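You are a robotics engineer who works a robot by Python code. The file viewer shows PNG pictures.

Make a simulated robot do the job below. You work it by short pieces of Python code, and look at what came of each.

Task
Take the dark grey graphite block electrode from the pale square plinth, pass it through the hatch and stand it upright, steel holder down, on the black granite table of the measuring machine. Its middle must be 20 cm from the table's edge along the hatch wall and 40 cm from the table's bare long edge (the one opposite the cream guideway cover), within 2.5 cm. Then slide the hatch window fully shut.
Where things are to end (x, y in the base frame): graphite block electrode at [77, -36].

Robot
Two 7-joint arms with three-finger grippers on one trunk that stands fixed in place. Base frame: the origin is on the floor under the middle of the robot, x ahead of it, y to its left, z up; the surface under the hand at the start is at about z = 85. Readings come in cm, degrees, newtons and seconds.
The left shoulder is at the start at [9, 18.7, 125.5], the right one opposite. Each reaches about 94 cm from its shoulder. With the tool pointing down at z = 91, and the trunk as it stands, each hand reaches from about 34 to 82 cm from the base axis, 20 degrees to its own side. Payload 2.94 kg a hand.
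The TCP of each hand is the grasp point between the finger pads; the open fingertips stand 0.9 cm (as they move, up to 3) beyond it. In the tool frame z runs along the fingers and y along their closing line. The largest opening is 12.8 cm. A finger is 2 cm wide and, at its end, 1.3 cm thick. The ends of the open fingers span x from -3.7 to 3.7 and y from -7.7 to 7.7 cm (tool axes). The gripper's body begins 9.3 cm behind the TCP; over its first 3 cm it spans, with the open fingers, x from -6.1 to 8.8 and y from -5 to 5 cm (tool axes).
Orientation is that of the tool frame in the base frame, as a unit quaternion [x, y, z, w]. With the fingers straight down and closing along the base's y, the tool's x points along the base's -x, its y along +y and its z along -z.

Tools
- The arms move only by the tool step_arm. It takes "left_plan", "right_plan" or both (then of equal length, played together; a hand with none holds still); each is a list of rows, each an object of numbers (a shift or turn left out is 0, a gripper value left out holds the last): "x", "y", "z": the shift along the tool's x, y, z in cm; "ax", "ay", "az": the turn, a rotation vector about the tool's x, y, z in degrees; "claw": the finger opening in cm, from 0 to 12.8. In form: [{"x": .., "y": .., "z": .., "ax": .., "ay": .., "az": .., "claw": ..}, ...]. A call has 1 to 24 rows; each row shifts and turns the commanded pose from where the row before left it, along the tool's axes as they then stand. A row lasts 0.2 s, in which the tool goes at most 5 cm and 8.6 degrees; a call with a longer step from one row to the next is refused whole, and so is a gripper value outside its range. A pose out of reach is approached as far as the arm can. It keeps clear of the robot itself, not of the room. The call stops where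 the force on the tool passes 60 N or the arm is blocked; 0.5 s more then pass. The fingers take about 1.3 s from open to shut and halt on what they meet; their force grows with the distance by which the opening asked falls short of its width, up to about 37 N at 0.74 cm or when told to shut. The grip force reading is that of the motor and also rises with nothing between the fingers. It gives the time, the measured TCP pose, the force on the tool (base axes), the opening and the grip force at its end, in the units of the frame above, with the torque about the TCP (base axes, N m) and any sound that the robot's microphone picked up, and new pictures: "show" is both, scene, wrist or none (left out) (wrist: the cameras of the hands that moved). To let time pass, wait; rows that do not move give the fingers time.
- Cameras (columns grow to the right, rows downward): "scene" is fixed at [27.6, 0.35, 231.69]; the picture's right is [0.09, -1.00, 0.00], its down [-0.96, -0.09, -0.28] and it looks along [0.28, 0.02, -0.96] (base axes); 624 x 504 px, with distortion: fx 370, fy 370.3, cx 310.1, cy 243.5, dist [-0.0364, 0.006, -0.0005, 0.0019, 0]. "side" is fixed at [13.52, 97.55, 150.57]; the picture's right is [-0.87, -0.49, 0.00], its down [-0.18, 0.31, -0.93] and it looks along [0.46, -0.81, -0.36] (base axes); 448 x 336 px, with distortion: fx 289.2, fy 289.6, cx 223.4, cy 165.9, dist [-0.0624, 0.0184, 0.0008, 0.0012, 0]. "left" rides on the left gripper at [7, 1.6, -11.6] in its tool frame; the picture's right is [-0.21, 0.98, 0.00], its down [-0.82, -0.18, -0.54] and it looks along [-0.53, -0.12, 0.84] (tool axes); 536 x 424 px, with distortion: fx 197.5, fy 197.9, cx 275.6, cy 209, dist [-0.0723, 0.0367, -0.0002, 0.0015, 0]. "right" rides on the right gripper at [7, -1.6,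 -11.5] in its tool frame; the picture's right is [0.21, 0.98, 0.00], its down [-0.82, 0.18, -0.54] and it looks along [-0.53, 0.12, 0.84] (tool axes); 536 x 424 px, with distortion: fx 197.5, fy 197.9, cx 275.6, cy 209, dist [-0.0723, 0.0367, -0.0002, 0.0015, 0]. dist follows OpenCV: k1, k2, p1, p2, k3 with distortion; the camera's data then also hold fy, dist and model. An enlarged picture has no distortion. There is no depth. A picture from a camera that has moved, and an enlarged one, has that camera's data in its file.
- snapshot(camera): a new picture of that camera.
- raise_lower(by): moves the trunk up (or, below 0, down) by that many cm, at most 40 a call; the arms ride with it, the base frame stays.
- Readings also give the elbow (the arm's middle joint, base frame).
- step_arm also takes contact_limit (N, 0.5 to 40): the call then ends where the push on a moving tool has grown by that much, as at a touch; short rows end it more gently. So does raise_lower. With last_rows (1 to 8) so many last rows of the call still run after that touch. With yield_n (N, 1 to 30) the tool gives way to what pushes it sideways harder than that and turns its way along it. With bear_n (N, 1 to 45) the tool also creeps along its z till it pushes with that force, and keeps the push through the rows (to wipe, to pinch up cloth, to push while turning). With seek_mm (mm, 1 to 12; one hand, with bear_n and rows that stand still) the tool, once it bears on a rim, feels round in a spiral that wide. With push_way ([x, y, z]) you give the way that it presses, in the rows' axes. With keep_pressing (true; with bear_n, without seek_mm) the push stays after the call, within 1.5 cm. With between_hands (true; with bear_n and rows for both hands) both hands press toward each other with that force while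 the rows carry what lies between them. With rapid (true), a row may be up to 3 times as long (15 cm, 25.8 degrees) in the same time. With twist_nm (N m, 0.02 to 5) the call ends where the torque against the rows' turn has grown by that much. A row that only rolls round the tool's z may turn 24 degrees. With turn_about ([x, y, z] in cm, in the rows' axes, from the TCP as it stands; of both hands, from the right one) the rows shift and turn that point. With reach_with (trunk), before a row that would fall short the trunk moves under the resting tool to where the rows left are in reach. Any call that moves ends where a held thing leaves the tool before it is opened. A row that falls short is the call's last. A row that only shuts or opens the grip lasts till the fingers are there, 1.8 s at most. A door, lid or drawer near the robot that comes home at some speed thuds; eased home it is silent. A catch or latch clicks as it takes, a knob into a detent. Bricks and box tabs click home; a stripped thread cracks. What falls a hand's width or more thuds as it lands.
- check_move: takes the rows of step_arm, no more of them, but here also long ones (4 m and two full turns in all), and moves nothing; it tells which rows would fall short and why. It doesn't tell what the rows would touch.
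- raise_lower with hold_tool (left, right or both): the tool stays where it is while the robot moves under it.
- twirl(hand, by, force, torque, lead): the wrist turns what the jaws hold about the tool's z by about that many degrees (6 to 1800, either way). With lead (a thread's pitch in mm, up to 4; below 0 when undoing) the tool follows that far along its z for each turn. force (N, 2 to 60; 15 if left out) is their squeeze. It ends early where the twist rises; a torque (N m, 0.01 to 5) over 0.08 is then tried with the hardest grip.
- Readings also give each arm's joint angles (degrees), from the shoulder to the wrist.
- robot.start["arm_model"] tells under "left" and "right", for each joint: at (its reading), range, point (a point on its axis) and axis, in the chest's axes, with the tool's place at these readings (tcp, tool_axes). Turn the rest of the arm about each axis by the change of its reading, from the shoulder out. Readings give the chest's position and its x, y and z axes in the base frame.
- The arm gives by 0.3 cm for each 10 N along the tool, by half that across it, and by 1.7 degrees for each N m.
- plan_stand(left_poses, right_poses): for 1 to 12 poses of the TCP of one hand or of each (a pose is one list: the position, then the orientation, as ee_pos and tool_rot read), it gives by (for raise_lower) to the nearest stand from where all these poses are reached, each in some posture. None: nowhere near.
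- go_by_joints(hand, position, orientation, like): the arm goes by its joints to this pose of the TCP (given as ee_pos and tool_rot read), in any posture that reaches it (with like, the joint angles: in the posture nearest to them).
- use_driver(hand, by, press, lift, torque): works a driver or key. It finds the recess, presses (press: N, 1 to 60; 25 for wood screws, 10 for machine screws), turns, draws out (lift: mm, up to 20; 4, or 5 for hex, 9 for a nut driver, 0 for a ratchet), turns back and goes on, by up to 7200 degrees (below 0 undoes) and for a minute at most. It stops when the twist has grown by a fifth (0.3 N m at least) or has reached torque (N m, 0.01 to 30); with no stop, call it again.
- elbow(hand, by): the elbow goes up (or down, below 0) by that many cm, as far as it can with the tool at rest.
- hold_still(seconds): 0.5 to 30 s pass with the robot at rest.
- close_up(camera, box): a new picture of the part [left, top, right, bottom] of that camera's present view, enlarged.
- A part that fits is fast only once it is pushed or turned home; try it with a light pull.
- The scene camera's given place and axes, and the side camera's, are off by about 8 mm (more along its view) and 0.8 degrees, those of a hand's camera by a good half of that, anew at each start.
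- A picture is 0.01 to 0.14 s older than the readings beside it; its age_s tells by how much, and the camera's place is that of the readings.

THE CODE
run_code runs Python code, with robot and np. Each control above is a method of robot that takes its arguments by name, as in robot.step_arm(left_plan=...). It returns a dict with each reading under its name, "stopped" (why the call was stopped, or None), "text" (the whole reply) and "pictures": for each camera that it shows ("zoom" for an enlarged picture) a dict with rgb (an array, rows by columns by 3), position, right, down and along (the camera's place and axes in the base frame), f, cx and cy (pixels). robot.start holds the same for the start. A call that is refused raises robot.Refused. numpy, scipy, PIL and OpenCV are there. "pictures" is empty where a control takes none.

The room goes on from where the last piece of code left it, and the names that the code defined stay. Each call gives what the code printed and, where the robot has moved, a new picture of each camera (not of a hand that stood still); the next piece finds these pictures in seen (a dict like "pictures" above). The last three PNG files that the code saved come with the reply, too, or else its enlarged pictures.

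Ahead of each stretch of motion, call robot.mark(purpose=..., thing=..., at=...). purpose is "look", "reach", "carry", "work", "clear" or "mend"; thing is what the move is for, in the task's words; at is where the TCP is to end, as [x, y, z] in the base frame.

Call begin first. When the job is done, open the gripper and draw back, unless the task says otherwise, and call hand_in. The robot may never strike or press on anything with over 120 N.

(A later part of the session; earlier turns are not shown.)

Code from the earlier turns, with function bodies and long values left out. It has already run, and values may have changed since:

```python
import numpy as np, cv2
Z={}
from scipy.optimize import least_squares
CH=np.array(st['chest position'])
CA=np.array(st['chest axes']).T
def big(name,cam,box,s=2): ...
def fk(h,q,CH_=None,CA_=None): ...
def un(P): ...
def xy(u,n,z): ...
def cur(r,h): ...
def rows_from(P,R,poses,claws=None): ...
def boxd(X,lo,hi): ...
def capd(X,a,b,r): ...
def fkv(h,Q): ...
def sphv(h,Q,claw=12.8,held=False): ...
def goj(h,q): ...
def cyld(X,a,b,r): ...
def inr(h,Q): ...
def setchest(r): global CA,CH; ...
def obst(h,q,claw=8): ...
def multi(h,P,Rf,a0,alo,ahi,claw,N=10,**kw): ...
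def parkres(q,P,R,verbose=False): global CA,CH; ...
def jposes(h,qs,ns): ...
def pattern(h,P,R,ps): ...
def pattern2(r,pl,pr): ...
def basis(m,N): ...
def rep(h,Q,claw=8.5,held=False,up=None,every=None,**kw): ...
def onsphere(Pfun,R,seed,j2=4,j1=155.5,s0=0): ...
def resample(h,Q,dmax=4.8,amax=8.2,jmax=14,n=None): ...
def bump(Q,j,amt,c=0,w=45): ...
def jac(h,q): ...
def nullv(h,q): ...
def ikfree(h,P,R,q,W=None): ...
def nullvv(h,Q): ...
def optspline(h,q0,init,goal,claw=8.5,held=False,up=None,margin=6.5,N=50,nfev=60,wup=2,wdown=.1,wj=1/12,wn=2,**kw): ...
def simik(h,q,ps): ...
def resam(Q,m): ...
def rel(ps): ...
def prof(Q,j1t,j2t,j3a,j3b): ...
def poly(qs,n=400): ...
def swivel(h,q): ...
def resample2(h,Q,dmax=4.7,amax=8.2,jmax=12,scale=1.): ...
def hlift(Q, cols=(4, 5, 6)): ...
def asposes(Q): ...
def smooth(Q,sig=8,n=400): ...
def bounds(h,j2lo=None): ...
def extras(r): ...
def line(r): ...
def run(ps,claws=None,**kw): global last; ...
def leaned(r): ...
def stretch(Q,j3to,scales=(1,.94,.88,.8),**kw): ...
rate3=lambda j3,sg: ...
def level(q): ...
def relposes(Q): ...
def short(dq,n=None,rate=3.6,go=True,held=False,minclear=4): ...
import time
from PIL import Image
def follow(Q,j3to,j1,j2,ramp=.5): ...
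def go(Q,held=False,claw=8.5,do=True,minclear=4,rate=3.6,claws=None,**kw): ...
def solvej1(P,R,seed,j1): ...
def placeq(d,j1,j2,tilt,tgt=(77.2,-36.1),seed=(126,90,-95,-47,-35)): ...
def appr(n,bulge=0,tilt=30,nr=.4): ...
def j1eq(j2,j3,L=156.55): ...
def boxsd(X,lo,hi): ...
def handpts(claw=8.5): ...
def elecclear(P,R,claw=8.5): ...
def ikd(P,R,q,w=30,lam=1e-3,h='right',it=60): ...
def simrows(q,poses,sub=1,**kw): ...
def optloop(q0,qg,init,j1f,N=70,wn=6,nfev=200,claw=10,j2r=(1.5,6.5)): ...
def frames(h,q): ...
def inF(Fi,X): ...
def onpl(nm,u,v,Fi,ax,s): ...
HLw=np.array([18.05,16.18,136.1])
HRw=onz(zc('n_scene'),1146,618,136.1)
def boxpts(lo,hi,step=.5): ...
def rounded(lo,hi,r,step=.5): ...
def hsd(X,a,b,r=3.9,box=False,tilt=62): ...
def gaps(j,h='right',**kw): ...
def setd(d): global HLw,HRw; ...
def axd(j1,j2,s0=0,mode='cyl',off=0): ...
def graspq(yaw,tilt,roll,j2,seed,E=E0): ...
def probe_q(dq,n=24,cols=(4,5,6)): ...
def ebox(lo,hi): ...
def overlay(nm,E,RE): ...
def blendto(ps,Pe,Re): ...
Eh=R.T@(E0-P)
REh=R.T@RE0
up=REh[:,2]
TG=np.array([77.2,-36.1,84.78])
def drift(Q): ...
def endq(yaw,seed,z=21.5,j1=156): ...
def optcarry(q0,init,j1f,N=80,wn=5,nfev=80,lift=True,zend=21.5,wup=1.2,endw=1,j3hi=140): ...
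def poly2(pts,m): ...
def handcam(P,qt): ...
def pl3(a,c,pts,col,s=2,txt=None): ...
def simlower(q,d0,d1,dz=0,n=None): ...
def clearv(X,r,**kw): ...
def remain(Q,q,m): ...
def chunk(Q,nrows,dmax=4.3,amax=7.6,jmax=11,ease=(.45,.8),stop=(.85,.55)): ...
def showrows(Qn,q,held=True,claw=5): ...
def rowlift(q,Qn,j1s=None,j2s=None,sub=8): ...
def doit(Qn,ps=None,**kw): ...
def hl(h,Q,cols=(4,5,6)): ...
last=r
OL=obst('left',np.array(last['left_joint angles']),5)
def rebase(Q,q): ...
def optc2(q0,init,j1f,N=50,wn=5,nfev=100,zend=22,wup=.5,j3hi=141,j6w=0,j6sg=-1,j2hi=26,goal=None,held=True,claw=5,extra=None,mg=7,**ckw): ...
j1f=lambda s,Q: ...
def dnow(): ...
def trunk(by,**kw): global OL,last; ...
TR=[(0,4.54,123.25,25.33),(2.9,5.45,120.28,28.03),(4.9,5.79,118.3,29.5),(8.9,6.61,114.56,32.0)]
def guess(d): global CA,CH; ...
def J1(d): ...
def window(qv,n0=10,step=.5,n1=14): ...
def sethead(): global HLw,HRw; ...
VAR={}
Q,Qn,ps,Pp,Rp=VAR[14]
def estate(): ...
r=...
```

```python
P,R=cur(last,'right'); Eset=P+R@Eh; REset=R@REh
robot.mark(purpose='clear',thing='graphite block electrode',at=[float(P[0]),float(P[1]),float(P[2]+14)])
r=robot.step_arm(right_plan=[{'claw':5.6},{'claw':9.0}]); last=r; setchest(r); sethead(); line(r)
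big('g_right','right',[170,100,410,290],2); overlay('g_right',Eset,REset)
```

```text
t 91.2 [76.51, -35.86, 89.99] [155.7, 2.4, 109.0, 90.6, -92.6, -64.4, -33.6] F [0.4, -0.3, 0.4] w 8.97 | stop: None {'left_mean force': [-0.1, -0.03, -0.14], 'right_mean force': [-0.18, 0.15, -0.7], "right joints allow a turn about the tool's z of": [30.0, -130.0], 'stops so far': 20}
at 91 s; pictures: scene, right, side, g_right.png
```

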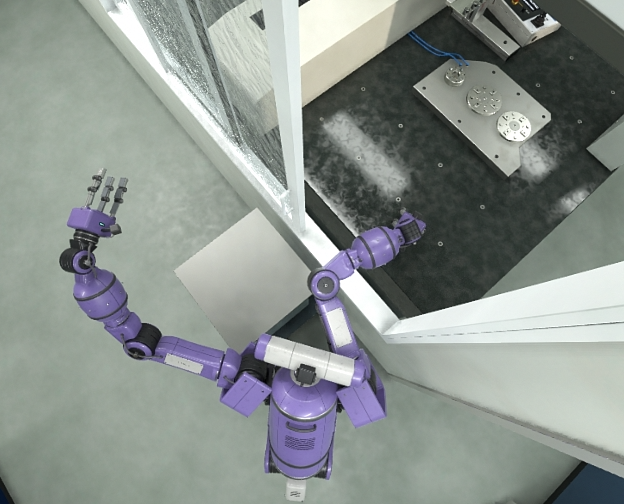

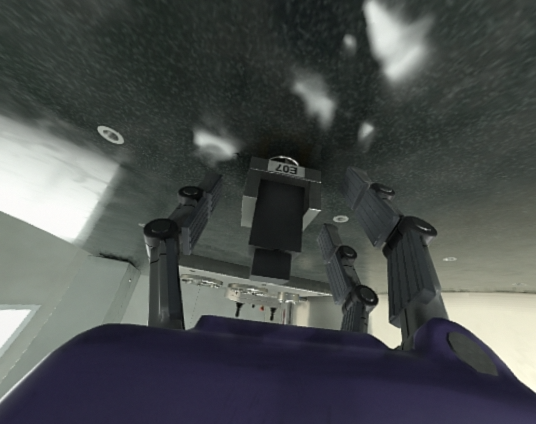

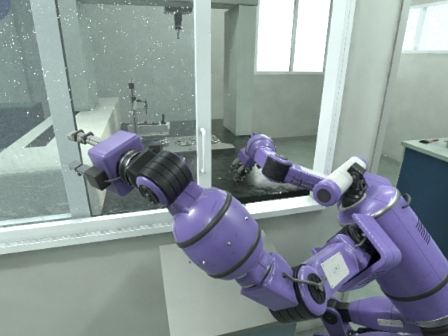

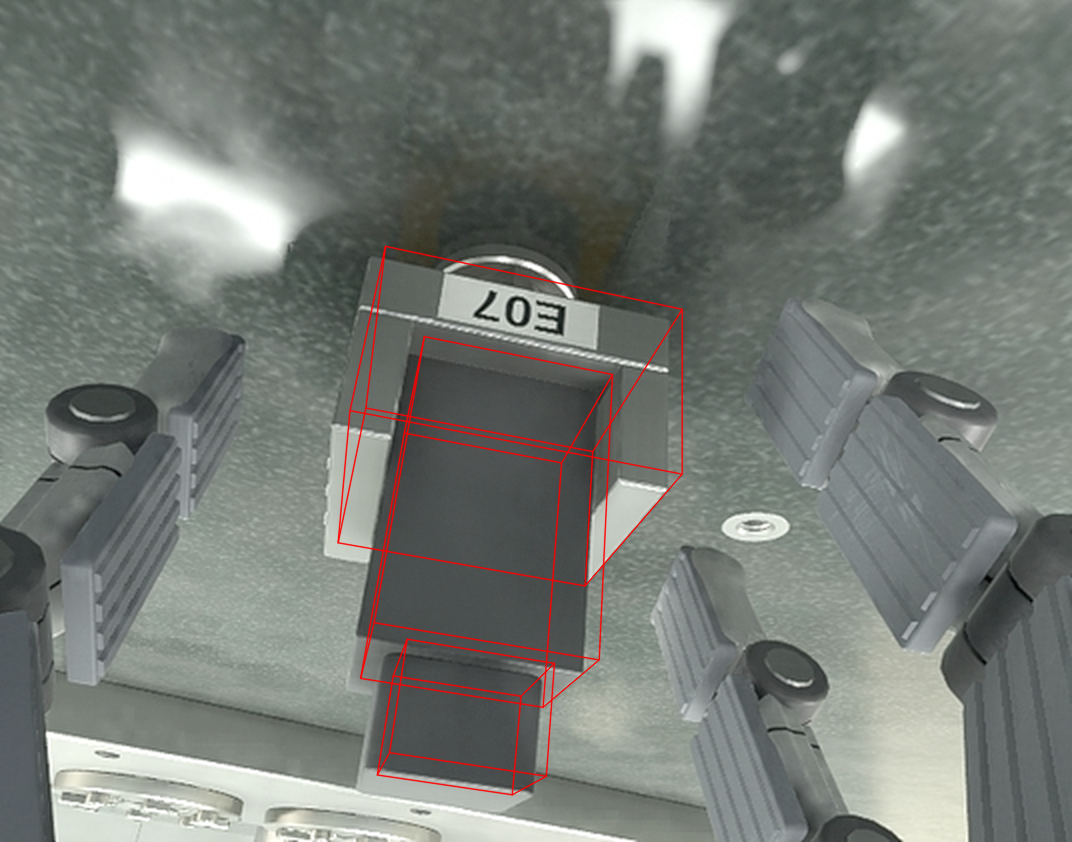

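```python
r=trunk(4)
q=np.array(r['right_joint angles'])
if not (leaned(r) or r['stopped']) and q[0]>154.8 and np.linalg.norm(np.array(r['right_ee_pos'])[:2]-[76.5,-35.9])<1:
    r=trunk(6)
```

```text
t 92.9 [76.54, -35.79, 94.16] [156.2, 4.6, 115.0, 87.8, -96.9, -59.9, -31.4] F [0.0, -0.7, -0.6] w 8.97 | stop: None {'stops so far': 20}
  d 22.7 chest [9.26, 0.0, 101.41] pitch 38.9 gaps [0.44 2.07 2.02] left [161.8, 110.2, -76.2, 59.9, -65.8, 51.9, -98.8] [65.92, 62.6, 135.92]
t 93.7 [76.63, -35.75, 94.14] [156.3, 4.6, 114.8, 87.7, -97.0, -60.0, -31.3] F [-0.4, 0.5, -0.1] w 8.97 | stop: the arm was blocked (arm near the robot's body); the commanded pose is {'stops so far': 21}
  d 22.6 chest [9.34, 0.01, 101.27] pitch 39.0 gaps [0.44 2.05 2.01] left [160.9, 110.0, -74.9, 59.6, -66.0, 52.2, -98.8] [65.97, 62.51, 136.09]
at 94 s; pictures: scene, right, left, side
```

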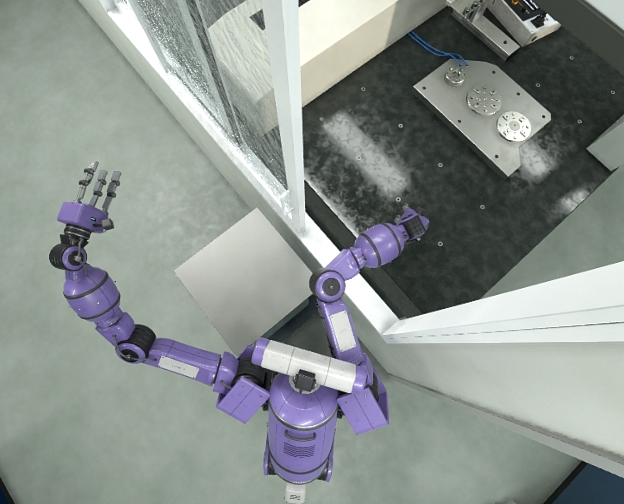

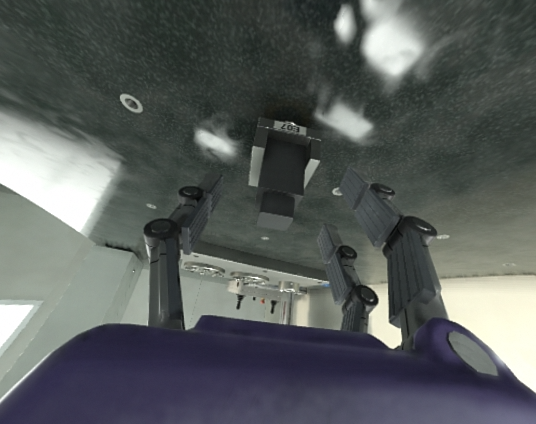

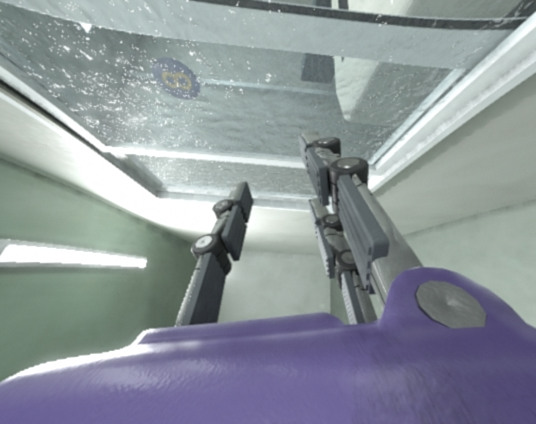

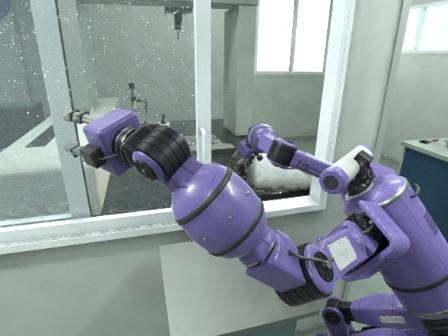

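```python
print(last['text'][-260:])
def leftnull():
    ql=np.array(last['left_joint angles']); q=ql.copy(); z0=fk('left',q)[2][3][2]
    for i in range(9):
        print(q.round(1),(fk('left',q)[2][3][2]-z0).round(2)); q=q+2*nullv('left',q)
leftnull()
```

```text
p): [-21.4, 33.3]
chest position: [9.34, 0.01, 101.27]
chest axes: [[0.7777, -0.0001, -0.6287], [0.0, 1.0, -0.0002], [0.6287, 0.0002, 0.7777]]
stops so far: 21
stopped: the arm was blocked (arm near the robot's body); the commanded pose is now the measured one
[160.9 110.  -74.9  59.6 -66.   52.2 -98.8] 0.0
[162.3 110.  -76.3  59.6 -66.1  52.2 -98.8] 0.01
[163.8 110.  -77.7  59.6 -66.1  52.2 -98.8] 0.01
[165.2 110.  -79.1  59.7 -66.2  52.2 -98.8] 0.02
[166.6 110.  -80.5  59.7 -66.3  52.2 -98.8] 0.03
[168.  110.  -81.9  59.7 -66.3  52.1 -98.8] 0.03
[169.5 110.  -83.3  59.7 -66.4  52.1 -98.8] 0.04
[170.9 110.  -84.7  59.7 -66.5  52.1 -98.8] 0.05
[172.3 110.  -86.1  59.7 -66.6  52.1 -98.8] 0.05
at 94 s; pictures: none, as the robot has not moved
```

```python
robot.mark(purpose='mend',thing='graphite block electrode',at=[float(v) for v in last['left_ee_pos']])
r=robot.elbow(hand='left',by=1); last=r; setchest(r); sethead(); line(r); print(r['left_joint angles'],r['left_elbow'])
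```

```text
t 94.3 [76.38, -35.87, 94.17] [156.3, 4.6, 114.8, 87.7, -97.0, -60.0, -31.4] F [0.1, 0.0, 0.5] w 8.97 | stop: None {'stops so far': 21}
[160.9, 110.0, -74.9, 59.6, -66.0, 52.1, -98.8] [21.16, 52.99, 112.52]
at 94 s; pictures: scene, side
```

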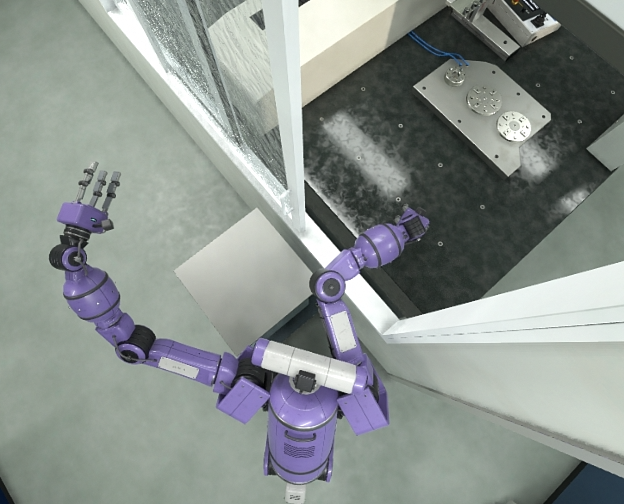

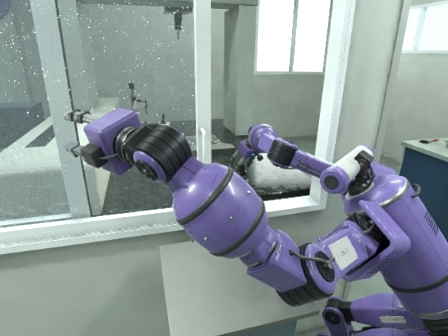

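```python
HB=np.array([[x,y,z] for x in(-6.1,8.8) for y in(-5,5) for z in(-9.3,-16)])
def slideres(Q,uu,wn=3):
    X,r,P,R=sphv('right',Q,2); B=un(P+R[:,:,2]*1.7); U=un(X)
    D=clearv(X,r,other=OL,skip=('head','lintel','sash','handle','jamb','sill','table'))
    body=un(P[:,None]+np.einsum('nij,kj->nki',R,HB))[...,1].max(1); zn=un(R[:,:,2]); dev=np.degrees(np.arctan2(-zn[:,0],zn[:,1]))
    res=[(B[:,0]-uu)*5,(B[:,1]-40.1)*5,np.maximum(np.abs(B[:,2]-116)-2,0)*3,R[:,2,1]*60,np.maximum(np.abs(R[:,2,2])-.4,0)*40,R[:,2,2]*1,np.maximum(np.abs(dev)-35,0)*.5,dev*.01]
    res+=[np.maximum(body-38.5,0)*2,np.maximum((U[:,:8,1]+r[:8]).max(1)-38,0)*2]+[np.maximum(6-v.min(1),0)*1.5 for v in D.values()]
    res+=[(Q[:,0]-156.3)*3,np.maximum(Q[:,1]-8,0),np.maximum(1.8-Q[:,1],0),np.maximum(np.abs(Q[:,5])-104,0),np.maximum(np.abs(Q[:,2])-140,0),np.maximum(Q[:,3]-138,0),np.maximum(np.abs(Q[:,6])-150,0),np.maximum(np.abs(Q[:,4])-150,0)]
    if len(Q)>2: res+=[(nullvv('right',(Q[1:]+Q[:-1])/2)*np.diff(Q,axis=0)).sum(1)*wn,(np.diff(Q,2,axis=0)/5).ravel(),np.diff(B[:,2])*.3]
    return np.concatenate(res),B,dev,D,R
def optslide(qa,qb,N=14,wn=3,show=True,nfev=100):
    uu=np.linspace(57.8,7.0,N); init=np.linspace(qa,qb,N) if qb is not None else qa
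    s=least_squares(lambda x:slideres(x.reshape(N,7),uu,wn)[0],np.array(init,float).ravel(),max_nfev=nfev,x_scale=20); Q=s.x.reshape(N,7)
    _,B,dev,D,R=slideres(Q,uu,wn); dr=drift(Q); print('cost',round(s.cost,1),{k:round(float(v.min()),1) for k,v in D.items()})
    if show:
        for i in list(range(0,N-1,3))+[N-1]: print('  ',Q[i].round(0),B[i].round(1),'dev %.0f tilt %.0f roll %.0f drift %.1f xz %.1f'%(dev[i],np.degrees(np.arcsin(R[i,2,2])),np.degrees(np.arcsin(R[i,2,1])),dr[i],R[i,2,0]))
    return Q,s.cost
SL={}
for d in (-3,3,9):
    guess(d); OL=obst('left',np.array([163,103,-99,51,-52,46,-106]),5)
    for wn in (0,3):
        print('d',d,'wn',wn,end=' '); SL[d,wn]=optslide([156,1,-134,84,68,-87,-41],[157,8,-135,141,118,-100,20],wn=wn)
setchest(last); sethead(); OL=obst('left',np.array(last['left_joint angles']),5)
```

```text
d -3 wn 0 cost 0.5 {'plinth': 27.4, 'torso': 9.6, 'other': 9.3}
   [ 156.    2. -137.   88.   68.  -74.  -38.] [ 57.8  40.1 117.4] dev -27 tilt -9 roll 0 drift 0.0 xz 1.0
   [ 156.    2. -134.  100.   78.  -92.  -27.] [ 46.1  40.1 116. ] dev -12 tilt -5 roll -0 drift 1.9 xz 1.0
   [ 156.    3. -133.  111.   90. -102.  -14.] [ 34.4  40.1 115.3] dev 1 tilt -1 roll -0 drift 2.4 xz 1.0
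   [ 156.    4. -134.  123.  103. -104.   -0.] [ 22.6  40.1 114.9] dev 13 tilt 0 roll 0 drift 1.8 xz 1.0
   [ 156.    6. -137.  134.  115.  -99.   11.] [ 10.9  40.1 115.2] dev 26 tilt 1 roll 0 drift 0.6 xz 1.0
   [ 156.    7. -138.  138.  118.  -96.   14.] [  7.   40.1 115.6] dev 31 tilt 1 roll -0 drift 0.1 xz 1.0
d -3 wn 3 cost 0.7 {'plinth': 27.4, 'torso': 9.6, 'other': 10.0}
   [ 156.    5. -135.   92.   63.  -74.  -37.] [ 57.8  40.1 118. ] dev -30 tilt -9 roll 0 drift 0.0 xz 1.0
   [ 156.    2. -134.   99.   80.  -91.  -28.] [ 46.1  40.1 115.5] dev -10 tilt -7 roll -0 drift 0.0 xz 1.0
   [ 156.    2. -134.  108.   94. -101.  -16.] [ 34.4  40.1 114.9] dev 6 tilt -3 roll 0 drift 0.0 xz 1.0
   [ 156.    4. -135.  120.  106. -104.   -2.] [ 22.6  40.1 115.1] dev 17 tilt 1 roll 0 drift 0.0 xz 1.0
   [ 156.    7. -137.  133.  116. -101.   10.] [ 10.9  40.1 116.1] dev 28 tilt 3 roll 0 drift 0.0 xz 1.0
   [ 156.    8. -138.  138.  119.  -98.   14.] [  7.   40.1 116.7] dev 31 tilt 3 roll -0 drift -0.0 xz 1.0
d 3 wn 0 cost 587.9 {'plinth': 18.9, 'torso': 9.2, 'other': 9.5}
   [ 156.    5. -124.   70.   83.  -92.  -56.] [ 57.8  40.1 115.7] dev -7 tilt -18 roll 0 drift 0.0 xz 0.9
   [ 157.    8. -124.   73.  102. -106.  -43.] [ 46.2  40.2 113.7] dev 19 tilt -24 roll -0 drift -1.3 xz 0.9
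   [ 158.   11. -131.   86.  116. -112.  -25.] [ 34.6  40.3 112. ] dev 37 tilt -17 roll 0 drift -2.6 xz 1.0
   [ 158.    2. -140.  111.  117. -115.   -5.] [ 22.5  40.5 111.5] dev 32 tilt 11 roll -0 drift -2.9 xz 1.0
   [ 157.    0. -141.  136.  120. -109.   20.] [ 10.7  40.2 112.9] dev 24 tilt 18 roll 0 drift -1.1 xz 0.9
   [ 157.    2. -142.  140.  124. -106.   23.] [  6.9  40.  113.4] dev 29 tilt 18 roll -0 drift -1.1 xz 0.9
d 3 wn 3 cost 593.3 {'plinth': 19.1, 'torso': 9.1, 'other': 9.6}
   [ 156.    2. -127.   62.   90.  -93.  -59.] [ 57.8  40.1 115.9] dev -2 tilt -21 roll 0 drift 0.0 xz 0.9
   [ 157.    7. -126.   71.  104. -106.  -43.] [ 46.2  40.2 113.6] dev 21 tilt -25 roll 0 drift -0.0 xz 0.9
   [ 158.   11. -130.   87.  114. -112.  -25.] [ 34.6  40.3 112.1] dev 35 tilt -16 roll -0 drift -0.0 xz 1.0
   [ 158.    5. -138.  112.  116. -115.   -4.] [ 22.5  40.5 111.5] dev 31 tilt 9 roll -0 drift 0.1 xz 1.0
   [ 157.    0. -141.  135.  121. -109.   18.] [ 10.7  40.2 112.8] dev 26 tilt 19 roll 0 drift 0.4 xz 0.9
   [ 157.    1. -142.  139.  124. -106.   22.] [  6.9  40.  113.3] dev 30 tilt 19 roll 0 drift 0.5 xz 0.9
d 9 wn 0 cost 2957.9 {'plinth': 11.8, 'torso': 8.7, 'other': 8.7}
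   [ 156.    8. -112.   61.   78. -104.  -64.] [ 57.8  40.1 114.2] dev -1 tilt -22 roll 0 drift 0.0 xz 0.9
   [ 158.   12. -117.   67.   98. -116.  -45.] [ 46.7  40.4 112. ] dev 24 tilt -26 roll -0 drift -3.4 xz 0.9
   [ 160.   14. -127.   84.  113. -123.  -24.] [ 35.   40.5 109.7] dev 39 tilt -12 roll 0 drift -5.6 xz 1.0
   [ 160.   -0. -143.  122.  110. -124.    7.] [ 22.2  40.8 109.1] dev 19 tilt 27 roll -0 drift -6.5 xz 0.9
   [ 158.   -1. -143.  142.  122. -117.   30.] [ 10.3  40.2 110.8] dev 18 tilt 29 roll -0 drift -5.2 xz 0.9
   [ 157.    1. -144.  144.  128. -113.   30.] [  6.6  39.9 111.2] dev 26 tilt 29 roll -0 drift -5.5 xz 0.9
d 9 wn 3 cost 2985.4 {'plinth': 12.5, 'torso': 8.5, 'other': 8.7}
   [ 157.    0. -121.   46.   90. -104.  -67.] [ 57.8  40.2 113.9] dev 8 tilt -25 roll 0 drift 0.0 xz 0.9
   [ 158.   10. -120.   63.  102. -116.  -46.] [ 46.7  40.5 111.9] dev 27 tilt -27 roll 0 drift -0.1 xz 0.9
   [ 160.   14. -126.   85.  111. -123.  -24.] [ 35.   40.5 109.7] dev 38 tilt -12 roll 0 drift -0.4 xz 1.0
   [ 159.    1. -141.  124.  109. -125.    9.] [ 22.2  40.7 109.2] dev 16 tilt 26 roll -0 drift -0.6 xz 0.9
   [ 158.   -1. -143.  142.  122. -117.   30.] [ 10.3  40.2 110.8] dev 18 tilt 29 roll 0 drift -0.6 xz 0.9
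   [ 157.    1. -144.  144.  128. -113.   31.] [  6.6  39.9 111.3] dev 26 tilt 29 roll -0 drift -0.6 xz 0.9
at 94 s; pictures: none, as the robot has not moved
```

```python
def window2(j3=0,ups=(1,2,3,4,5,6,7,8,9),dns=(-.5,-1,-1.5,-2,-2.5,-3,-4,-5,-6),init=None):
    q=np.array(last['right_joint angles'])
    Q,c=optc2(q,poly2([q,np.r_[q[0],4,j3,70,-40,-60,q[6]] if init is None else init],6),lambda s,Q:q[0]+.3*np.minimum(s/10,1),N=30,wup=0,j6w=.5,j2hi=6,held=False,mg=-50,goal=lambda q_,P,R:[np.r_[q_[2]-j3,q_[1]-4.5,max(0,q_[5]+45)]],nfev=40)
    A=resample('right',Q,n=15)[1]
    for ds in (ups,dns):
        Qt=np.vstack([A,rowlift(A[-1],A[-1]+np.outer(ds,np.eye(7)[0]))]); s=pattern2(last,None,relposes(Qt))
        print(A[-1].round(0),s[:17],[(round(float(a),1),b) for a,b in zip(Qt[15:,0],s[17:26])],s[-28:] if 'x' in s else '')
window2(0); window2(20); window2(-20)
```

```text
[ 157.    4.    0.  137.  -58.  -45. -132.] r:............... [(157.6, '.'), (158.6, '.'), (159.6, '.'), (160.6, '.'), (161.6, 'x'), (162.6, 'x'), (163.6, 'x'), (164.6, 'x'), (165.6, 'x')] rt by 0.6 cm and 1.0 degrees
[ 157.    4.    0.  137.  -58.  -45. -132.] r:............... [(156.1, '.'), (155.6, '.'), (155.1, '.'), (154.6, '.'), (154.1, '.'), (153.6, '.'), (152.6, '.'), (151.6, '.'), (150.6, '.')] 
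[ 157.    4.   20.  137.  -56.  -45. -123.] r:............... [(157.6, '.'), (158.6, '.'), (159.6, '.'), (160.6, '.'), (161.6, '.'), (162.6, 'x'), (163.6, '.'), (164.6, '.'), (165.6, '.')] rt by 0.7 cm and 1.0 degrees
[ 157.    4.   20.  137.  -56.  -45. -123.] r:............... [(156.1, '.'), (155.6, '.'), (155.1, '.'), (154.6, '.'), (154.1, '.'), (153.6, '.'), (152.6, 'x'), (151.6, 'x'), (150.6, 'x')] rt by 0.3 cm and 1.0 degrees
[ 157.    4.  -20.  137.  -59.  -45. -141.] r:..............x [(157.6, 'x'), (158.6, 'x'), (159.6, 'x'), (160.6, 'x'), (161.6, 'x'), (162.6, 'x'), (163.6, 'x'), (164.6, 'x'), (165.6, 'x')] rt by 4.4 cm and 5.0 degrees
[ 157.    4.  -20.  137.  -59.  -45. -141.] r:..............x [(156.1, 'x'), (155.6, 'x'), (155.1, 'x'), (154.6, 'x'), (154.1, 'x'), (153.6, 'x'), (152.6, 'x'), (151.6, 'x'), (150.6, '.')] rt by 4.4 cm and 5.0 degrees
at 94 s; pictures: scene, side
```

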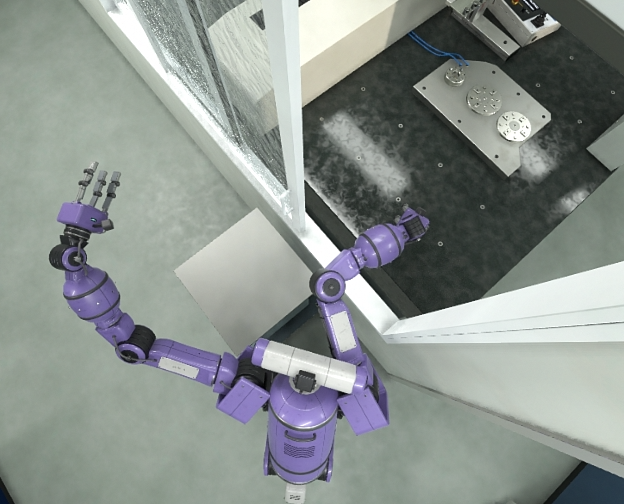

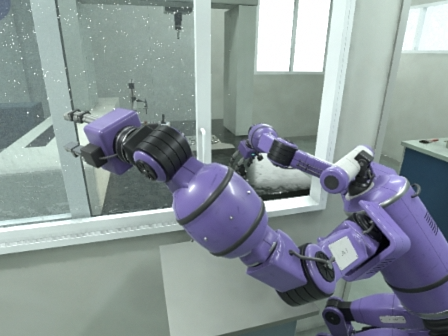

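```python
def leftmove(dq):
    global last,OL
    ql=np.array(last['left_joint angles']); Q=hl('left',np.linspace(ql,ql+dq,40),cols=(2,4,5,6)); pp,Qn=resample('left',Q,dmax=4.7,amax=8.2)
    P,R=cur(last,'left'); P0,R0,_=fkv('left',ql); pp=[(P+p-P0[0],r_@R0[0].T@R) for p,r_ in pp]
    X,r_,_,_=sphv('left',Q,4.5); D=clearv(X,r_,other=obst('right',np.array(last['right_joint angles'])),skip=('head','torso')); c=min(v.min() for v in D.values())
    s=pattern2(last,pp,None); print(Qn[-1].round(1),pp[-1][0].round(1),round(c,1),gaps(Qn[-1],'left'),s); assert c>5 and 'x' not in s
    r=robot.step_arm(left_plan=rows_from(P,R,pp)); last=r; setchest(r); sethead(); OL=obst('left',np.array(r['left_joint angles']),5); line(r); print(r['left_joint angles'],r['left_ee_pos']); return r
robot.mark(purpose='mend',thing='graphite block electrode',at=[60,58,149])
r=leftmove([7.5,-4,7,0,0,0,0])
if not r['stopped'] and r['left_joint angles'][0]>164:
    robot.mark(purpose='clear',thing='graphite block electrode',at=[76.5,-35.9,103])
    r=trunk(9)
```

```text
[168.4 106.  -67.8  59.6 -66.   52.1 -98.8] [ 61.  57. 148.] 20.1 [ 6.63  7.41 12.25] l:...
t 95.5 [76.42, -35.83, 94.14] [156.3, 4.5, 114.8, 87.7, -97.0, -60.0, -31.4] F [-0.3, 0.0, 0.6] w 8.97 | stop: None {"left joints allow a turn about the tool's z of": [70.0, -270.0], 'stops so far': 21}
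[165.4, 105.7, -63.9, 59.0, -66.8, 53.0, -98.6] [60.87, 57.09, 148.24]
t 97.2 [76.55, -35.86, 102.95] [155.8, 8.7, 124.4, 82.3, -106.0, -53.6, -26.1] F [0.0, -0.1, -1.0] w 8.97 | stop: None {'stops so far': 21}
  d 13.6 chest [7.24, -0.02, 110.15] pitch 34.4 gaps [0.58 1.71 1.28] left [160.6, 103.8, -68.2, 56.3, -61.4, 49.9, -101.9] [61.03, 57.16, 156.89]
at 97 s; pictures: scene, right, left, side
```

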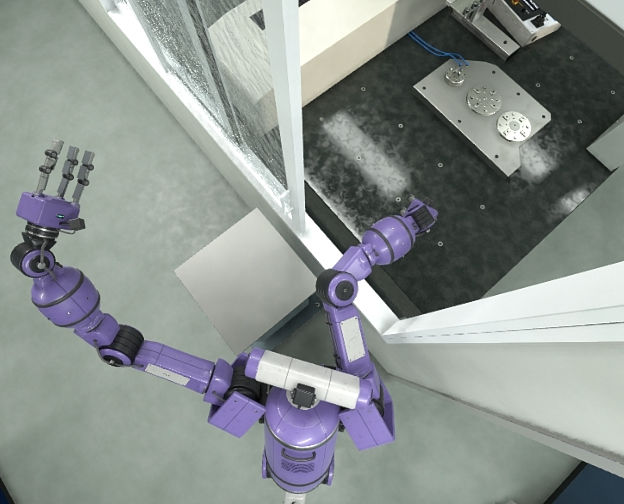

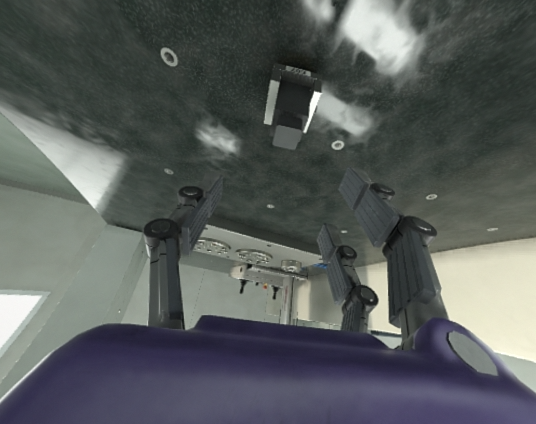

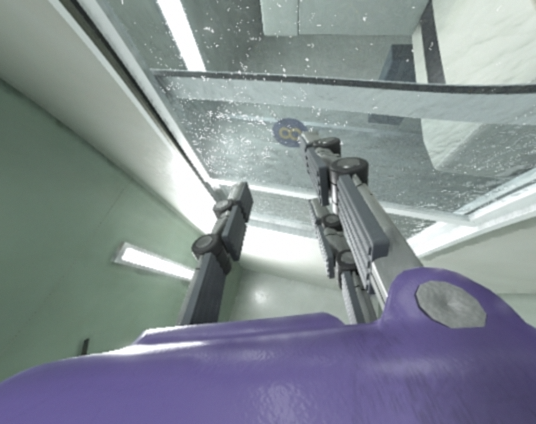

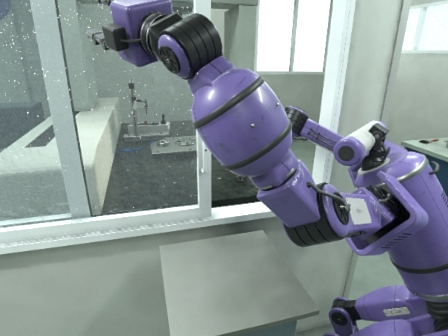

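```python
J1S=155.3
def slideres(Q,uu,wn=3):
    X,r,P,R=sphv('right',Q,2); B=un(P+R[:,:,2]*1.5); U=un(X)
    D=clearv(X,r,other=OL,skip=('head','lintel','sash','handle','jamb','sill','table'))
    body=un(P[:,None]+np.einsum('nij,kj->nki',R,HB))[...,1].max(1); zn=un(R[:,:,2]); dev=np.degrees(np.arctan2(-zn[:,0],zn[:,1]))
    zlo=np.interp(np.abs(dev),[15,25],[ZLO,113.3])
    res=[(B[:,0]-uu)*5,(B[:,1]-40.1)*5,np.maximum(B[:,2]-118,0)*3,np.maximum(zlo-B[:,2],0)*5,R[:,2,1]*60,np.maximum(np.abs(R[:,2,2])-.3,0)*40,R[:,2,2]*1,np.maximum(np.abs(dev)-32,0)*.5,dev*.01]
    res+=[np.maximum(body-38.5,0)*2,np.maximum((U[:,:8,1]+r[:8]).max(1)-38,0)*2]+[np.maximum(6-v.min(1),0)*1.5 for v in D.values()]
    res+=[(Q[:,0]-J1S)*3,np.maximum(Q[:,1]-8,0),np.maximum(1.5-Q[:,1],0),np.maximum(np.abs(Q[:,5])-108,0),np.maximum(np.abs(Q[:,2])-140,0),np.maximum(Q[:,3]-138,0),np.maximum(np.abs(Q[:,6])-150,0),np.maximum(np.abs(Q[:,4])-150,0)]
    if len(Q)>2: res+=[(nullvv('right',(Q[1:]+Q[:-1])/2)*np.diff(Q,axis=0)).sum(1)*wn,(np.diff(Q,2,axis=0)/5).ravel(),np.diff(B[:,2])*.3]
    return np.concatenate(res),B,dev,D,R
qlB=np.array([161,99,-75,51,-55,46,-106.])
for d,ZLO in ((1,111),(0,111),(0,113),(-1,112),(-1,113),(-2,113)):
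    guess(d); OL=obst('left',qlB,5); J1S=155.5+.25*d
    print('d',d,ZLO,end=' '); SL[d,ZLO]=optslide(SL[-3,3][0],None,nfev=60)
setchest(last); sethead(); OL=obst('left',np.array(last['left_joint angles']),5)
```

```text
d 1 111 cost 8.6 {'plinth': 23.5, 'torso': 9.5, 'other': 8.8}
   [ 156.    1. -137.   91.   58.  -85.  -32.] [ 57.8  40.1 113.5] dev -29 tilt 0 roll 0 drift 0.0 xz 1.0
   [ 156.    2. -133.   99.   76. -100.  -25.] [ 46.1  40.1 111.3] dev -10 tilt -1 roll 0 drift -0.0 xz 1.0
   [ 156.    6. -130.  108.   92. -108.  -15.] [ 34.4  40.1 111. ] dev 7 tilt -2 roll -0 drift -0.1 xz 1.0
   [ 156.    8. -131.  124.  104. -110.    2.] [ 22.6  40.1 110.8] dev 15 tilt 0 roll -0 drift -0.1 xz 1.0
   [ 156.    8. -135.  137.  116. -108.   18.] [ 10.9  40.1 113.4] dev 24 tilt 8 roll 0 drift -0.3 xz 1.0
   [ 156.    8. -139.  139.  123. -108.   20.] [  7.   40.1 115.5] dev 32 tilt 14 roll -0 drift -0.3 xz 1.0
d 0 111 cost 0.7 {'plinth': 22.9, 'torso': 9.6, 'other': 9.6}
   [ 155.    3. -134.   87.   68.  -81.  -39.] [ 57.8  40.1 113.9] dev -24 tilt -9 roll 0 drift 0.0 xz 1.0
   [ 156.    1. -133.   96.   81.  -96.  -28.] [ 46.1  40.1 111.6] dev -7 tilt -6 roll -0 drift 0.0 xz 1.0
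   [ 156.    2. -133.  107.   93. -106.  -13.] [ 34.4  40.1 111. ] dev 6 tilt -0 roll -0 drift 0.0 xz 1.0
   [ 155.    3. -135.  121.  105. -108.    2.] [ 22.6  40.1 111.4] dev 15 tilt 4 roll -0 drift -0.0 xz 1.0
   [ 156.    6. -137.  134.  117. -105.   15.] [ 10.9  40.1 113.5] dev 27 tilt 7 roll 0 drift -0.0 xz 1.0
   [ 155.    8. -139.  138.  121. -103.   18.] [  7.   40.1 114.3] dev 32 tilt 8 roll -0 drift -0.0 xz 1.0
d 0 113 cost 14.0 {'plinth': 25.1, 'torso': 10.3, 'other': 9.8}
   [ 155.    5. -130.   84.   69.  -85.  -44.] [ 57.8  40.1 116.8] dev -21 tilt -8 roll 0 drift 0.0 xz 1.0
   [ 156.    5. -129.   92.   84. -100.  -33.] [ 46.1  40.1 114.3] dev -1 tilt -8 roll -0 drift 0.0 xz 1.0
   [ 156.    8. -129.  104.   97. -108.  -19.] [ 34.4  40.1 113. ] dev 13 tilt -6 roll 0 drift 0.0 xz 1.0
   [ 156.    8. -132.  121.  106. -110.   -0.] [ 22.6  40.2 112.9] dev 18 tilt 2 roll 0 drift -0.0 xz 1.0
   [ 156.    8. -136.  135.  117. -108.   15.] [ 10.9  40.1 114.7] dev 27 tilt 9 roll 0 drift -0.1 xz 1.0
   [ 155.    8. -139.  138.  122. -108.   18.] [  7.   40.1 116.7] dev 32 tilt 13 roll -0 drift -0.1 xz 1.0
d -1 112 cost 0.6 {'plinth': 24.6, 'torso': 9.6, 'other': 10.4}
   [ 155.    3. -133.   86.   68.  -80.  -40.] [ 57.8  40.1 115.5] dev -24 tilt -9 roll 0 drift 0.0 xz 1.0
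   [ 155.    1. -133.   94.   83.  -96.  -29.] [ 46.1  40.1 113.2] dev -5 tilt -6 roll -0 drift 0.0 xz 1.0
   [ 155.    2. -133.  105.   96. -106.  -16.] [ 34.4  40.1 112.7] dev 9 tilt -1 roll 0 drift 0.0 xz 1.0
   [ 155.    4. -135.  118.  108. -108.   -1.] [ 22.6  40.1 112.9] dev 19 tilt 3 roll 0 drift -0.0 xz 1.0
   [ 155.    7. -137.  133.  117. -103.   13.] [ 10.9  40.1 113.9] dev 28 tilt 5 roll 0 drift -0.0 xz 1.0
   [ 155.    8. -138.  138.  120. -101.   17.] [  7.   40.1 114.6] dev 32 tilt 6 roll -0 drift -0.0 xz 1.0
d -1 113 cost 0.8 {'plinth': 25.5, 'torso': 9.6, 'other': 10.7}
   [ 155.    3. -134.   87.   66.  -81.  -39.] [ 57.8  40.1 116.1] dev -24 tilt -6 roll 0 drift 0.0 xz 1.0
   [ 155.    1. -133.   95.   81.  -97.  -29.] [ 46.1  40.1 113.9] dev -6 tilt -4 roll -0 drift 0.0 xz 1.0
   [ 155.    4. -132.  105.   95. -106.  -16.] [ 34.4  40.1 113.2] dev 10 tilt -2 roll -0 drift 0.0 xz 1.0
   [ 155.    6. -134.  118.  108. -108.   -2.] [ 22.6  40.1 113.2] dev 21 tilt 1 roll 0 drift 0.0 xz 1.0
   [ 155.    8. -137.  133.  118. -105.   13.] [ 10.9  40.1 114.7] dev 29 tilt 7 roll 0 drift -0.0 xz 1.0
   [ 155.    8. -139.  138.  121. -104.   17.] [  7.   40.1 115.8] dev 32 tilt 9 roll -0 drift -0.0 xz 1.0
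d -2 113 cost 0.6 {'plinth': 26.0, 'torso': 9.6, 'other': 10.5}
   [ 155.    3. -134.   86.   68.  -79.  -40.] [ 57.8  40.1 117.2] dev -24 tilt -8 roll 0 drift 0.0 xz 1.0
   [ 155.    1. -133.   94.   82.  -96.  -30.] [ 46.1  40.1 114.8] dev -6 tilt -5 roll -0 drift 0.0 xz 1.0
   [ 155.    2. -134.  105.   95. -105.  -16.] [ 34.4  40.1 114.2] dev 9 tilt -0 roll 0 drift 0.0 xz 1.0
   [ 155.    4. -135.  118.  107. -108.   -1.] [ 22.6  40.1 114.3] dev 19 tilt 4 roll 0 drift -0.0 xz 1.0
   [ 155.    7. -137.  133.  117. -104.   12.] [ 10.9  40.1 115.3] dev 28 tilt 6 roll 0 drift -0.0 xz 1.0
   [ 155.    8. -138.  138.  119. -101.   16.] [  7.   40.1 115.9] dev 31 tilt 6 roll -0 drift -0.0 xz 1.0
at 97 s; pictures: none, as the robot has not moved
```

```python
qS=SL[0,111][0][0].copy(); print(qS.round(1))
HP=[np.array(xy(57.8,n_,z)) for n_,z in((44,108),(40.1,108),(40.1,124),(44,124))]
def handleclear(P,R,claw,du=0):
    L=handpts(claw); L[:,2]+=(L[:,2]>1)*.4; X=P[:,None]+np.einsum('nij,kj->nki',R,L[:,:3]); Xf=X.reshape(-1,3); off=np.array(xy(du,0,0))
    dh=np.min([capd(Xf,a+off,b+off,.65) for a,b in zip(HP[:-1],HP[1:])],0).reshape(X.shape[:2])-L[:,3]
    U=un(X); dsash=boxd(U,[54.45+du,43.9,0],[200,46.5,250])-L[:,3]; dj=boxd(U,[-200,42.2,0],[3.7,51,250])-L[:,3]
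    return dh.min(1),dsash.min(1),dj.min(1)
def pathres(Q,j1t,OLx,wn=5,final=False,claw=5,j2r=(1.8,8.7),elec=None,sing=.25):
    X,r,P,R=sphv('right',Q,claw); D=clearv(X,r,other=OLx,skip=('head','lintel'),elec=elec)
    ds=np.linalg.norm(np.diff(P,axis=0),axis=1); s=np.r_[0,np.cumsum(ds)]; res=[]
    for k_,v in D.items():
        if final and k_ in('sash','handle'): res.append(np.maximum(np.clip((s[-1]-s-9)*.5,-5,6)-v.min(1),0)*1.5)
        else: res.append(np.maximum((7 if k_!='elec' else np.minimum(3+s*.5,7))-v.min(1),0)*1.5)
    if final:
        dh,dsa,_=handleclear(P,R,claw); e=s[-1]-s; res+=[np.maximum(np.interp(e,[0,5,10],[1.5,1.6,3])-dh,0)*6,np.maximum(np.interp(e,[0,8],[.6,4])-dsa,0)*6]
    res+=[(Q[:,0]-j1t(s,Q))*2.5,np.maximum(Q[:,1]-j2r[1],0)*2,np.maximum(j2r[0]-Q[:,1],0)*2,np.maximum(np.abs(Q[:,5])-103,0),np.maximum(np.abs(Q[:,2])-139,0),np.maximum(Q[:,3]-130,0),np.maximum(48-Q[:,3],0),np.maximum(np.abs(Q[:,6])-140,0),np.maximum(np.abs(Q[:,4])-148,0)]
    res+=[(np.diff(Q,axis=0)/12).ravel(),(np.diff(P,axis=0)/5).ravel(),(np.diff(R,axis=0)*4).ravel(),(np.diff(P,2,axis=0)/1.5).ravel(),(np.diff(Q,2,axis=0)/6).ravel()]
    res.append((nullvv('right',(Q[1:]+Q[:-1])/2)*np.diff(Q,axis=0)).sum(1)*wn); res.append(np.maximum(25-np.abs(Q[:,5]),0)*sing)
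    res.append(np.maximum(6-(capd(X[:,4:].reshape(-1,3),HLw,HRw,4.2).reshape(len(Q),-1)-r[4:]).min(1),0))
    return res,P,R
def opt2(q0,init1,init2,qend,dB=0,N1=55,N2=22,nfev=60,sing=.25):
    m1,m2=len(init1),len(init2); B1_=basis(m1+1,N1); B2_=basis(m2+1,N2); dA=dnow()
    setchest(last); sethead(); stA=(CH,CA,HLw,HRw); OA=obst('left',np.array(last['left_joint angles']),5); guess(dB); stB=(CH,CA,HLw,HRw); OB=obst('left',qlB,5)
    def use(s_):
        global CH,CA,HLw,HRw
        CH,CA,HLw,HRw=s_
    cache={}
    def f(x):
        a,b=x[:m1*7],x[m1*7:]
        if a.tobytes() not in cache: use(stA); cache[a.tobytes()]=pathres(B1_@np.vstack([q0,a.reshape(m1,7)]),lambda s,Q:np.interp(s,[0,10],[q0[0],156.8]),OA,elec=Eset,sing=sing)
        if b.tobytes() not in cache: use(stB); cache[b.tobytes()]=pathres(B2_@np.vstack([b.reshape(m2,7),qend]),lambda s,Q:155.5,OB,final=True,sing=sing)
        r1,P1,R1=cache[a.tobytes()]; r2,P2,R2=cache[b.tobytes()]
        if len(cache)>3000: cache.clear()
        return np.concatenate(r1+r2+[(P1[-1]+[0,0,dA-dB]-P2[0])*5,((R1[-1]-R2[0])*100).ravel()])
    s=least_squares(f,np.r_[np.ravel(init1),np.ravel(init2)],max_nfev=nfev,x_scale=20)
    Q1=basis(m1+1,600)@np.vstack([q0,s.x[:m1*7].reshape(m1,7)]); Q2=basis(m2+1,300)@np.vstack([s.x[m1*7:].reshape(m2,7),qend])
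    print('cost',round(s.cost,1)); use(stA); rep('right',Q1,5,every=60,other=OA); use(stB); rep('right',Q2,5,every=50,other=OB); use(stA); return Q1,Q2,s.cost
q1=np.array(last['right_joint angles']); t0=time.time(); SW={}
qm=np.array([156.5,4,-70,70,60,-70,-20.]); qm2=np.array([155.5,4,-95,66,80,-55,-20.])
SW['a']=opt2(q1,poly2([q1,[156.8,3,100,76,-60,-30,10],[156.8,3,40,65,-10,-30,-10],[156.8,3,-20,65,50,-35,-20],qm],10),np.linspace(qm2,qS,6)[:-1],qS); print(time.time()-t0)
qS2=qS.copy(); qS2[4]-=180; qS2[5]*=-1
qm=np.array([156.5,4,-70,70,-90,70,-30.]); qm2=np.array([155.5,4,-95,66,-100,55,-30.])
SW['b']=opt2(q1,poly2([q1,[156.8,3,100,76,-70,-30,0],[156.8,3,20,65,-50,0,-10],qm],10),np.linspace(qm2,qS2,6)[:-1],qS2,sing=.03); print(time.time()-t0)
```

```text
[ 155.5    3.1 -133.5   86.9   67.5  -80.5  -39.3]
cost 117.7
len 230.0 turn 336 {'jamb': (7.4, 8), 'head': (8.9, 1), 'other': (3.8, 18)}
    [ 156.    9.  124.   82. -106.  -54.  -26.] [ 77. -36. 103.] [ 0.43 -0.24 -0.87]  {}
    [157.   8. 115.  90. -83. -28.   8.] [ 77. -48. 117.] [ 0.66 -0.61 -0.44]  {}
    [157.   9. 106.  86. -59. -19.   7.] [ 77. -51. 132.] [ 0.7  -0.71 -0.07]  {}
    [157.   8.  85.  81. -39. -21.   1.] [ 71. -47. 155.] [ 0.67 -0.65  0.36]  {}
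    [157.   7.  61.  77. -22. -22.  -4.] [ 61. -35. 175.] [ 0.52 -0.44  0.73]  {}
    [157.   7.  41.  74.  -8. -22.  -9.] [ 50. -18. 185.] [ 0.34 -0.16  0.93]  {}
    [157.   6.  21.  75.   7. -22. -11.] [ 39.  -1. 188.] [0.14 0.14 0.98]  {}
    [157.   8.   0.  75.  26. -21. -14.] [ 29.  17. 184.] [-0.06  0.47  0.88]  {}
    [157.   8. -18.  75.  45. -22. -16.] [ 25.  33. 173.] [-0.15  0.75  0.64]  {}
    [157.   9. -33.  70.  60. -37. -22.] [ 33.  45. 158.] [0.07 0.97 0.21]  {}
    [155.   3. -62.  58.  60. -73. -27.] [ 54.  46. 125.] [ 0.67  0.52 -0.53]  {}
len 55.0 turn 95 {'sash': (1.6, 14), 'handle': (1.1, 18), 'head': (8.3, 1)}
    [157.   6. -82.  54.  82. -57. -26.] [ 55.  46. 138.] [ 0.67  0.53 -0.52]  {}
    [155.   2. -97.  71.  73. -62. -25.] [ 54.  42. 122.] [ 0.77  0.31 -0.55]  {}
    [ 156.    2. -104.   77.   70.  -66.  -27.] [ 56.  37. 117.] [ 0.83  0.17 -0.53]  {}
    [ 156.    2. -110.   81.   70.  -70.  -30.] [ 58.  33. 114.] [ 0.87  0.05 -0.49]  {}
    [ 155.    2. -116.   84.   71.  -74.  -32.] [ 59.  27. 111.] [ 0.89 -0.09 -0.44]  {}
    [ 156.    2. -124.   89.   72.  -79.  -34.] [ 62.  19. 110.] [ 0.91 -0.26 -0.34]  {'handle': 5.9}
    [ 155.    3. -134.   87.   68.  -81.  -39.] [ 68.  13. 114.] [ 0.92 -0.35 -0.15]  {'sash': 1.6, 'handle': 1.1}
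8.313171863555908
cost 39.2
len 195.0 turn 300 {'other': (6.8, 14)}
    [ 156.    9.  124.   82. -106.  -54.  -26.] [ 77. -36. 103.] [ 0.43 -0.24 -0.87]  {}
    [157.   3. 121.  83. -86. -24. -35.] [ 84. -38. 116.] [ 0.76 -0.5  -0.42]  {}
    [157.   2. 110.  76. -69. -14. -50.] [ 86. -37. 134.] [ 0.82 -0.57 -0.01]  {}
    [157.   2.  91.  67. -55. -15. -62.] [ 83. -31. 153.] [ 0.82 -0.47  0.33]  {}
    [157.   2.  70.  59. -45.  -8. -69.] [ 75. -21. 171.] [ 0.65 -0.34  0.68]  {}
    [157.   2.  49.  50. -43.  10. -67.] [ 61.  -6. 182.] [ 0.26 -0.12  0.96]  {}
    [157.   4.  25.  48. -48.  21. -59.] [ 47.   9. 185.] [-0.1   0.21  0.97]  {}
    [157.   7.   4.  48. -57.  33. -51.] [ 38.  23. 179.] [-0.32  0.6   0.74]  {}
    [157.   9. -13.  48. -65.  48. -46.] [ 36.  36. 166.] [-0.35  0.89  0.29]  {}
    [157.   9. -30.  49. -74.  62. -43.] [ 39.  43. 149.] [-0.2   0.95 -0.24]  {'other': 7.1}
    [157.   6. -49.  54. -86.  71. -40.] [ 43.  47. 131.] [ 0.11  0.75 -0.65]  {}
len 57.0 turn 116 {'sash': (2.0, 18), 'handle': (1.0, 16)}
    [156.   9. -65.  48. -64.  63. -49.] [ 43.  47. 144.] [ 0.11  0.75 -0.65]  {}
    [155.   9. -76.  54. -71.  66. -45.] [ 47.  44. 135.] [ 0.31  0.54 -0.78]  {}
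    [156.   8. -87.  61. -79.  69. -42.] [ 51.  40. 127.] [ 0.49  0.3  -0.82]  {}
    [156.   6. -98.  67. -86.  73. -39.] [ 55.  34. 120.] [ 0.64  0.04 -0.76]  {}
    [ 155.    4. -110.   74.  -93.   78.  -38.] [ 59.  27. 115.] [ 0.77 -0.19 -0.61]  {}
    [ 156.    2. -121.   81. -101.   82.  -37.] [ 62.  19. 113.] [ 0.85 -0.35 -0.39]  {'handle': 6.5}
    [ 155.    3. -134.   87. -112.   81.  -39.] [ 68.  13. 114.] [ 0.92 -0.35 -0.15]  {'sash': 2.0, 'handle': 1.0}
20.863038778305054
at 97 s; pictures: none, as the robot has not moved
```

```python
QC,QC2,_=SW['b']
Qn=rowlift(q1,chunk(QC,14,ease=(.55,.85)),np.interp(np.arange(1,15),[0,1,3,14],[155.8,156.3,156.7,157.4])); showrows(Qn,q1,False,9)
P_,R_,_=fkv('right',Qn); L=handpts(9); X=P_[:,None]+np.einsum('nij,kj->nki',R_,L[:,:3]); print((capd(X.reshape(-1,3),Eset+[0,0,3],Eset+[0,0,8],2.6).reshape(len(Qn),-1)-L[:,3]).min(1).round(1)); print(pattern2(last,None,relposes(Qn)))
```

```text
1 [ 156.3    7.9  123.9   82.8 -104.   -50.3  -26.1] [ 77.6 -36.1 104.5] low 99.4 gap [0.62 1.61 1.17] {}
2 [ 156.5    6.7  123.3   83.4 -100.9  -45.   -26.6] [ 79.1 -36.6 106.4] low 101.3 gap [0.64 1.57 1.14] {}
3 [156.7   5.5 122.9  83.7 -96.9 -38.6 -28.1] [ 80.9 -37.1 109. ] low 103.9 gap [0.66 1.52 1.1 ] {}
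4 [156.8   4.5 122.5  83.6 -92.5 -32.1 -30.6] [ 82.5 -37.5 111.8] low 106.8 gap [0.67 1.5  1.09] {}
5 [157.    3.7 121.9  82.9 -87.8 -25.9 -34. ] [ 83.9 -37.8 115. ] low 110.3 gap [0.68 1.47 1.07] {}
6 [157.2   3.1 120.8  81.8 -82.6 -20.2 -38.1] [ 85. -38. 119.] low 114.4 gap [0.7  1.43 1.05] {}
7 [157.4   2.8 118.8  80.2 -78.  -16.3 -42.3] [ 85.6 -37.9 123.3] low 118.9 gap [0.72 1.39 1.05] {}
8 [157.6   2.5 116.1  78.4 -74.  -14.2 -46. ] [ 85.9 -37.7 127.7] low 123.4 gap [0.73 1.35 1.09] {}
9 [157.7   2.3 112.8  76.6 -70.4 -13.3 -49.3] [ 86.  -37.2 132. ] low 127.9 gap [0.74 1.33 1.19] {}
10 [157.7   2.1 109.2  74.7 -67.2 -13.1 -52.2] [ 85.9 -36.4 136.3] low 132.4 gap [0.74 1.33 1.33] {}
11 [157.7   2.  105.3  72.9 -64.3 -13.4 -54.9] [ 85.5 -35.5 140.6] low 136.8 gap [0.75 1.32 1.49] {}
12 [157.8   1.9 101.2  71.2 -61.4 -13.8 -57.6] [ 84.9 -34.3 144.8] low 141.2 gap [0.75 1.32 1.69] {}
13 [157.8   1.9  97.7  69.8 -59.1 -14.2 -59.7] [ 84.2 -33.2 148.3] low 144.8 gap [0.75 1.31 1.87] {}
14 [157.8   1.8  95.4  68.9 -57.6 -14.4 -61.1] [ 83.6 -32.4 150.5] low 147.2 gap [0.75 1.31 1.98] {}
[ 6.8  8.5 11.2 14.2 17.7 19.6 22.3 25.4 28.7 32.1 35.6 39.  41.9 43.8]
r:..............
at 97 s; pictures: scene, side
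```

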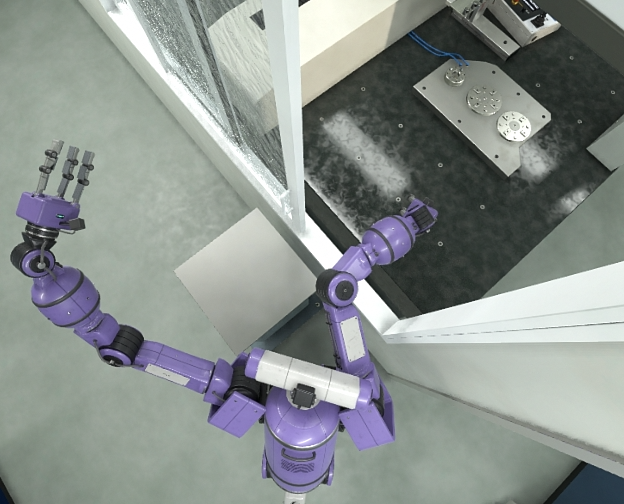

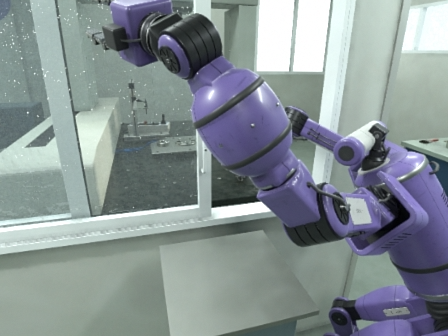

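```python
robot.mark(purpose='reach',thing='hatch window',at=[67.9,13.0,114.0])
r=doit(Qn,claws=[9,9,9]+[5]*11); print(Qn[-1].round(1),last['left_joint angles'])
big('p_scene','scene',[385,200,445,250],1); overlay('p_scene',Eset,REset); big('p_side','side',[228,158,260,190],2); overlay('p_side',Eset,REset)
```

```text
r:..............
t 101.1 [83.69, -32.38, 150.6] [155.9, 1.7, 91.7, 68.8, -60.2, -16.4, -55.3] F [-0.3, 0.3, 0.6] w 4.94 | stop: None {"right joints allow a turn about the tool's z of": [20.0, 0.0], 'stops so far': 21}
gaps [0.59 1.71 2.74] grip 0.0
[157.4   1.8  94.7  68.9 -57.9 -14.8 -60.1] [160.6, 103.7, -68.1, 56.1, -61.5, 50.1, -102.0]
at 101 s; pictures: scene, right, side, p_scene.png, p_side.png
```

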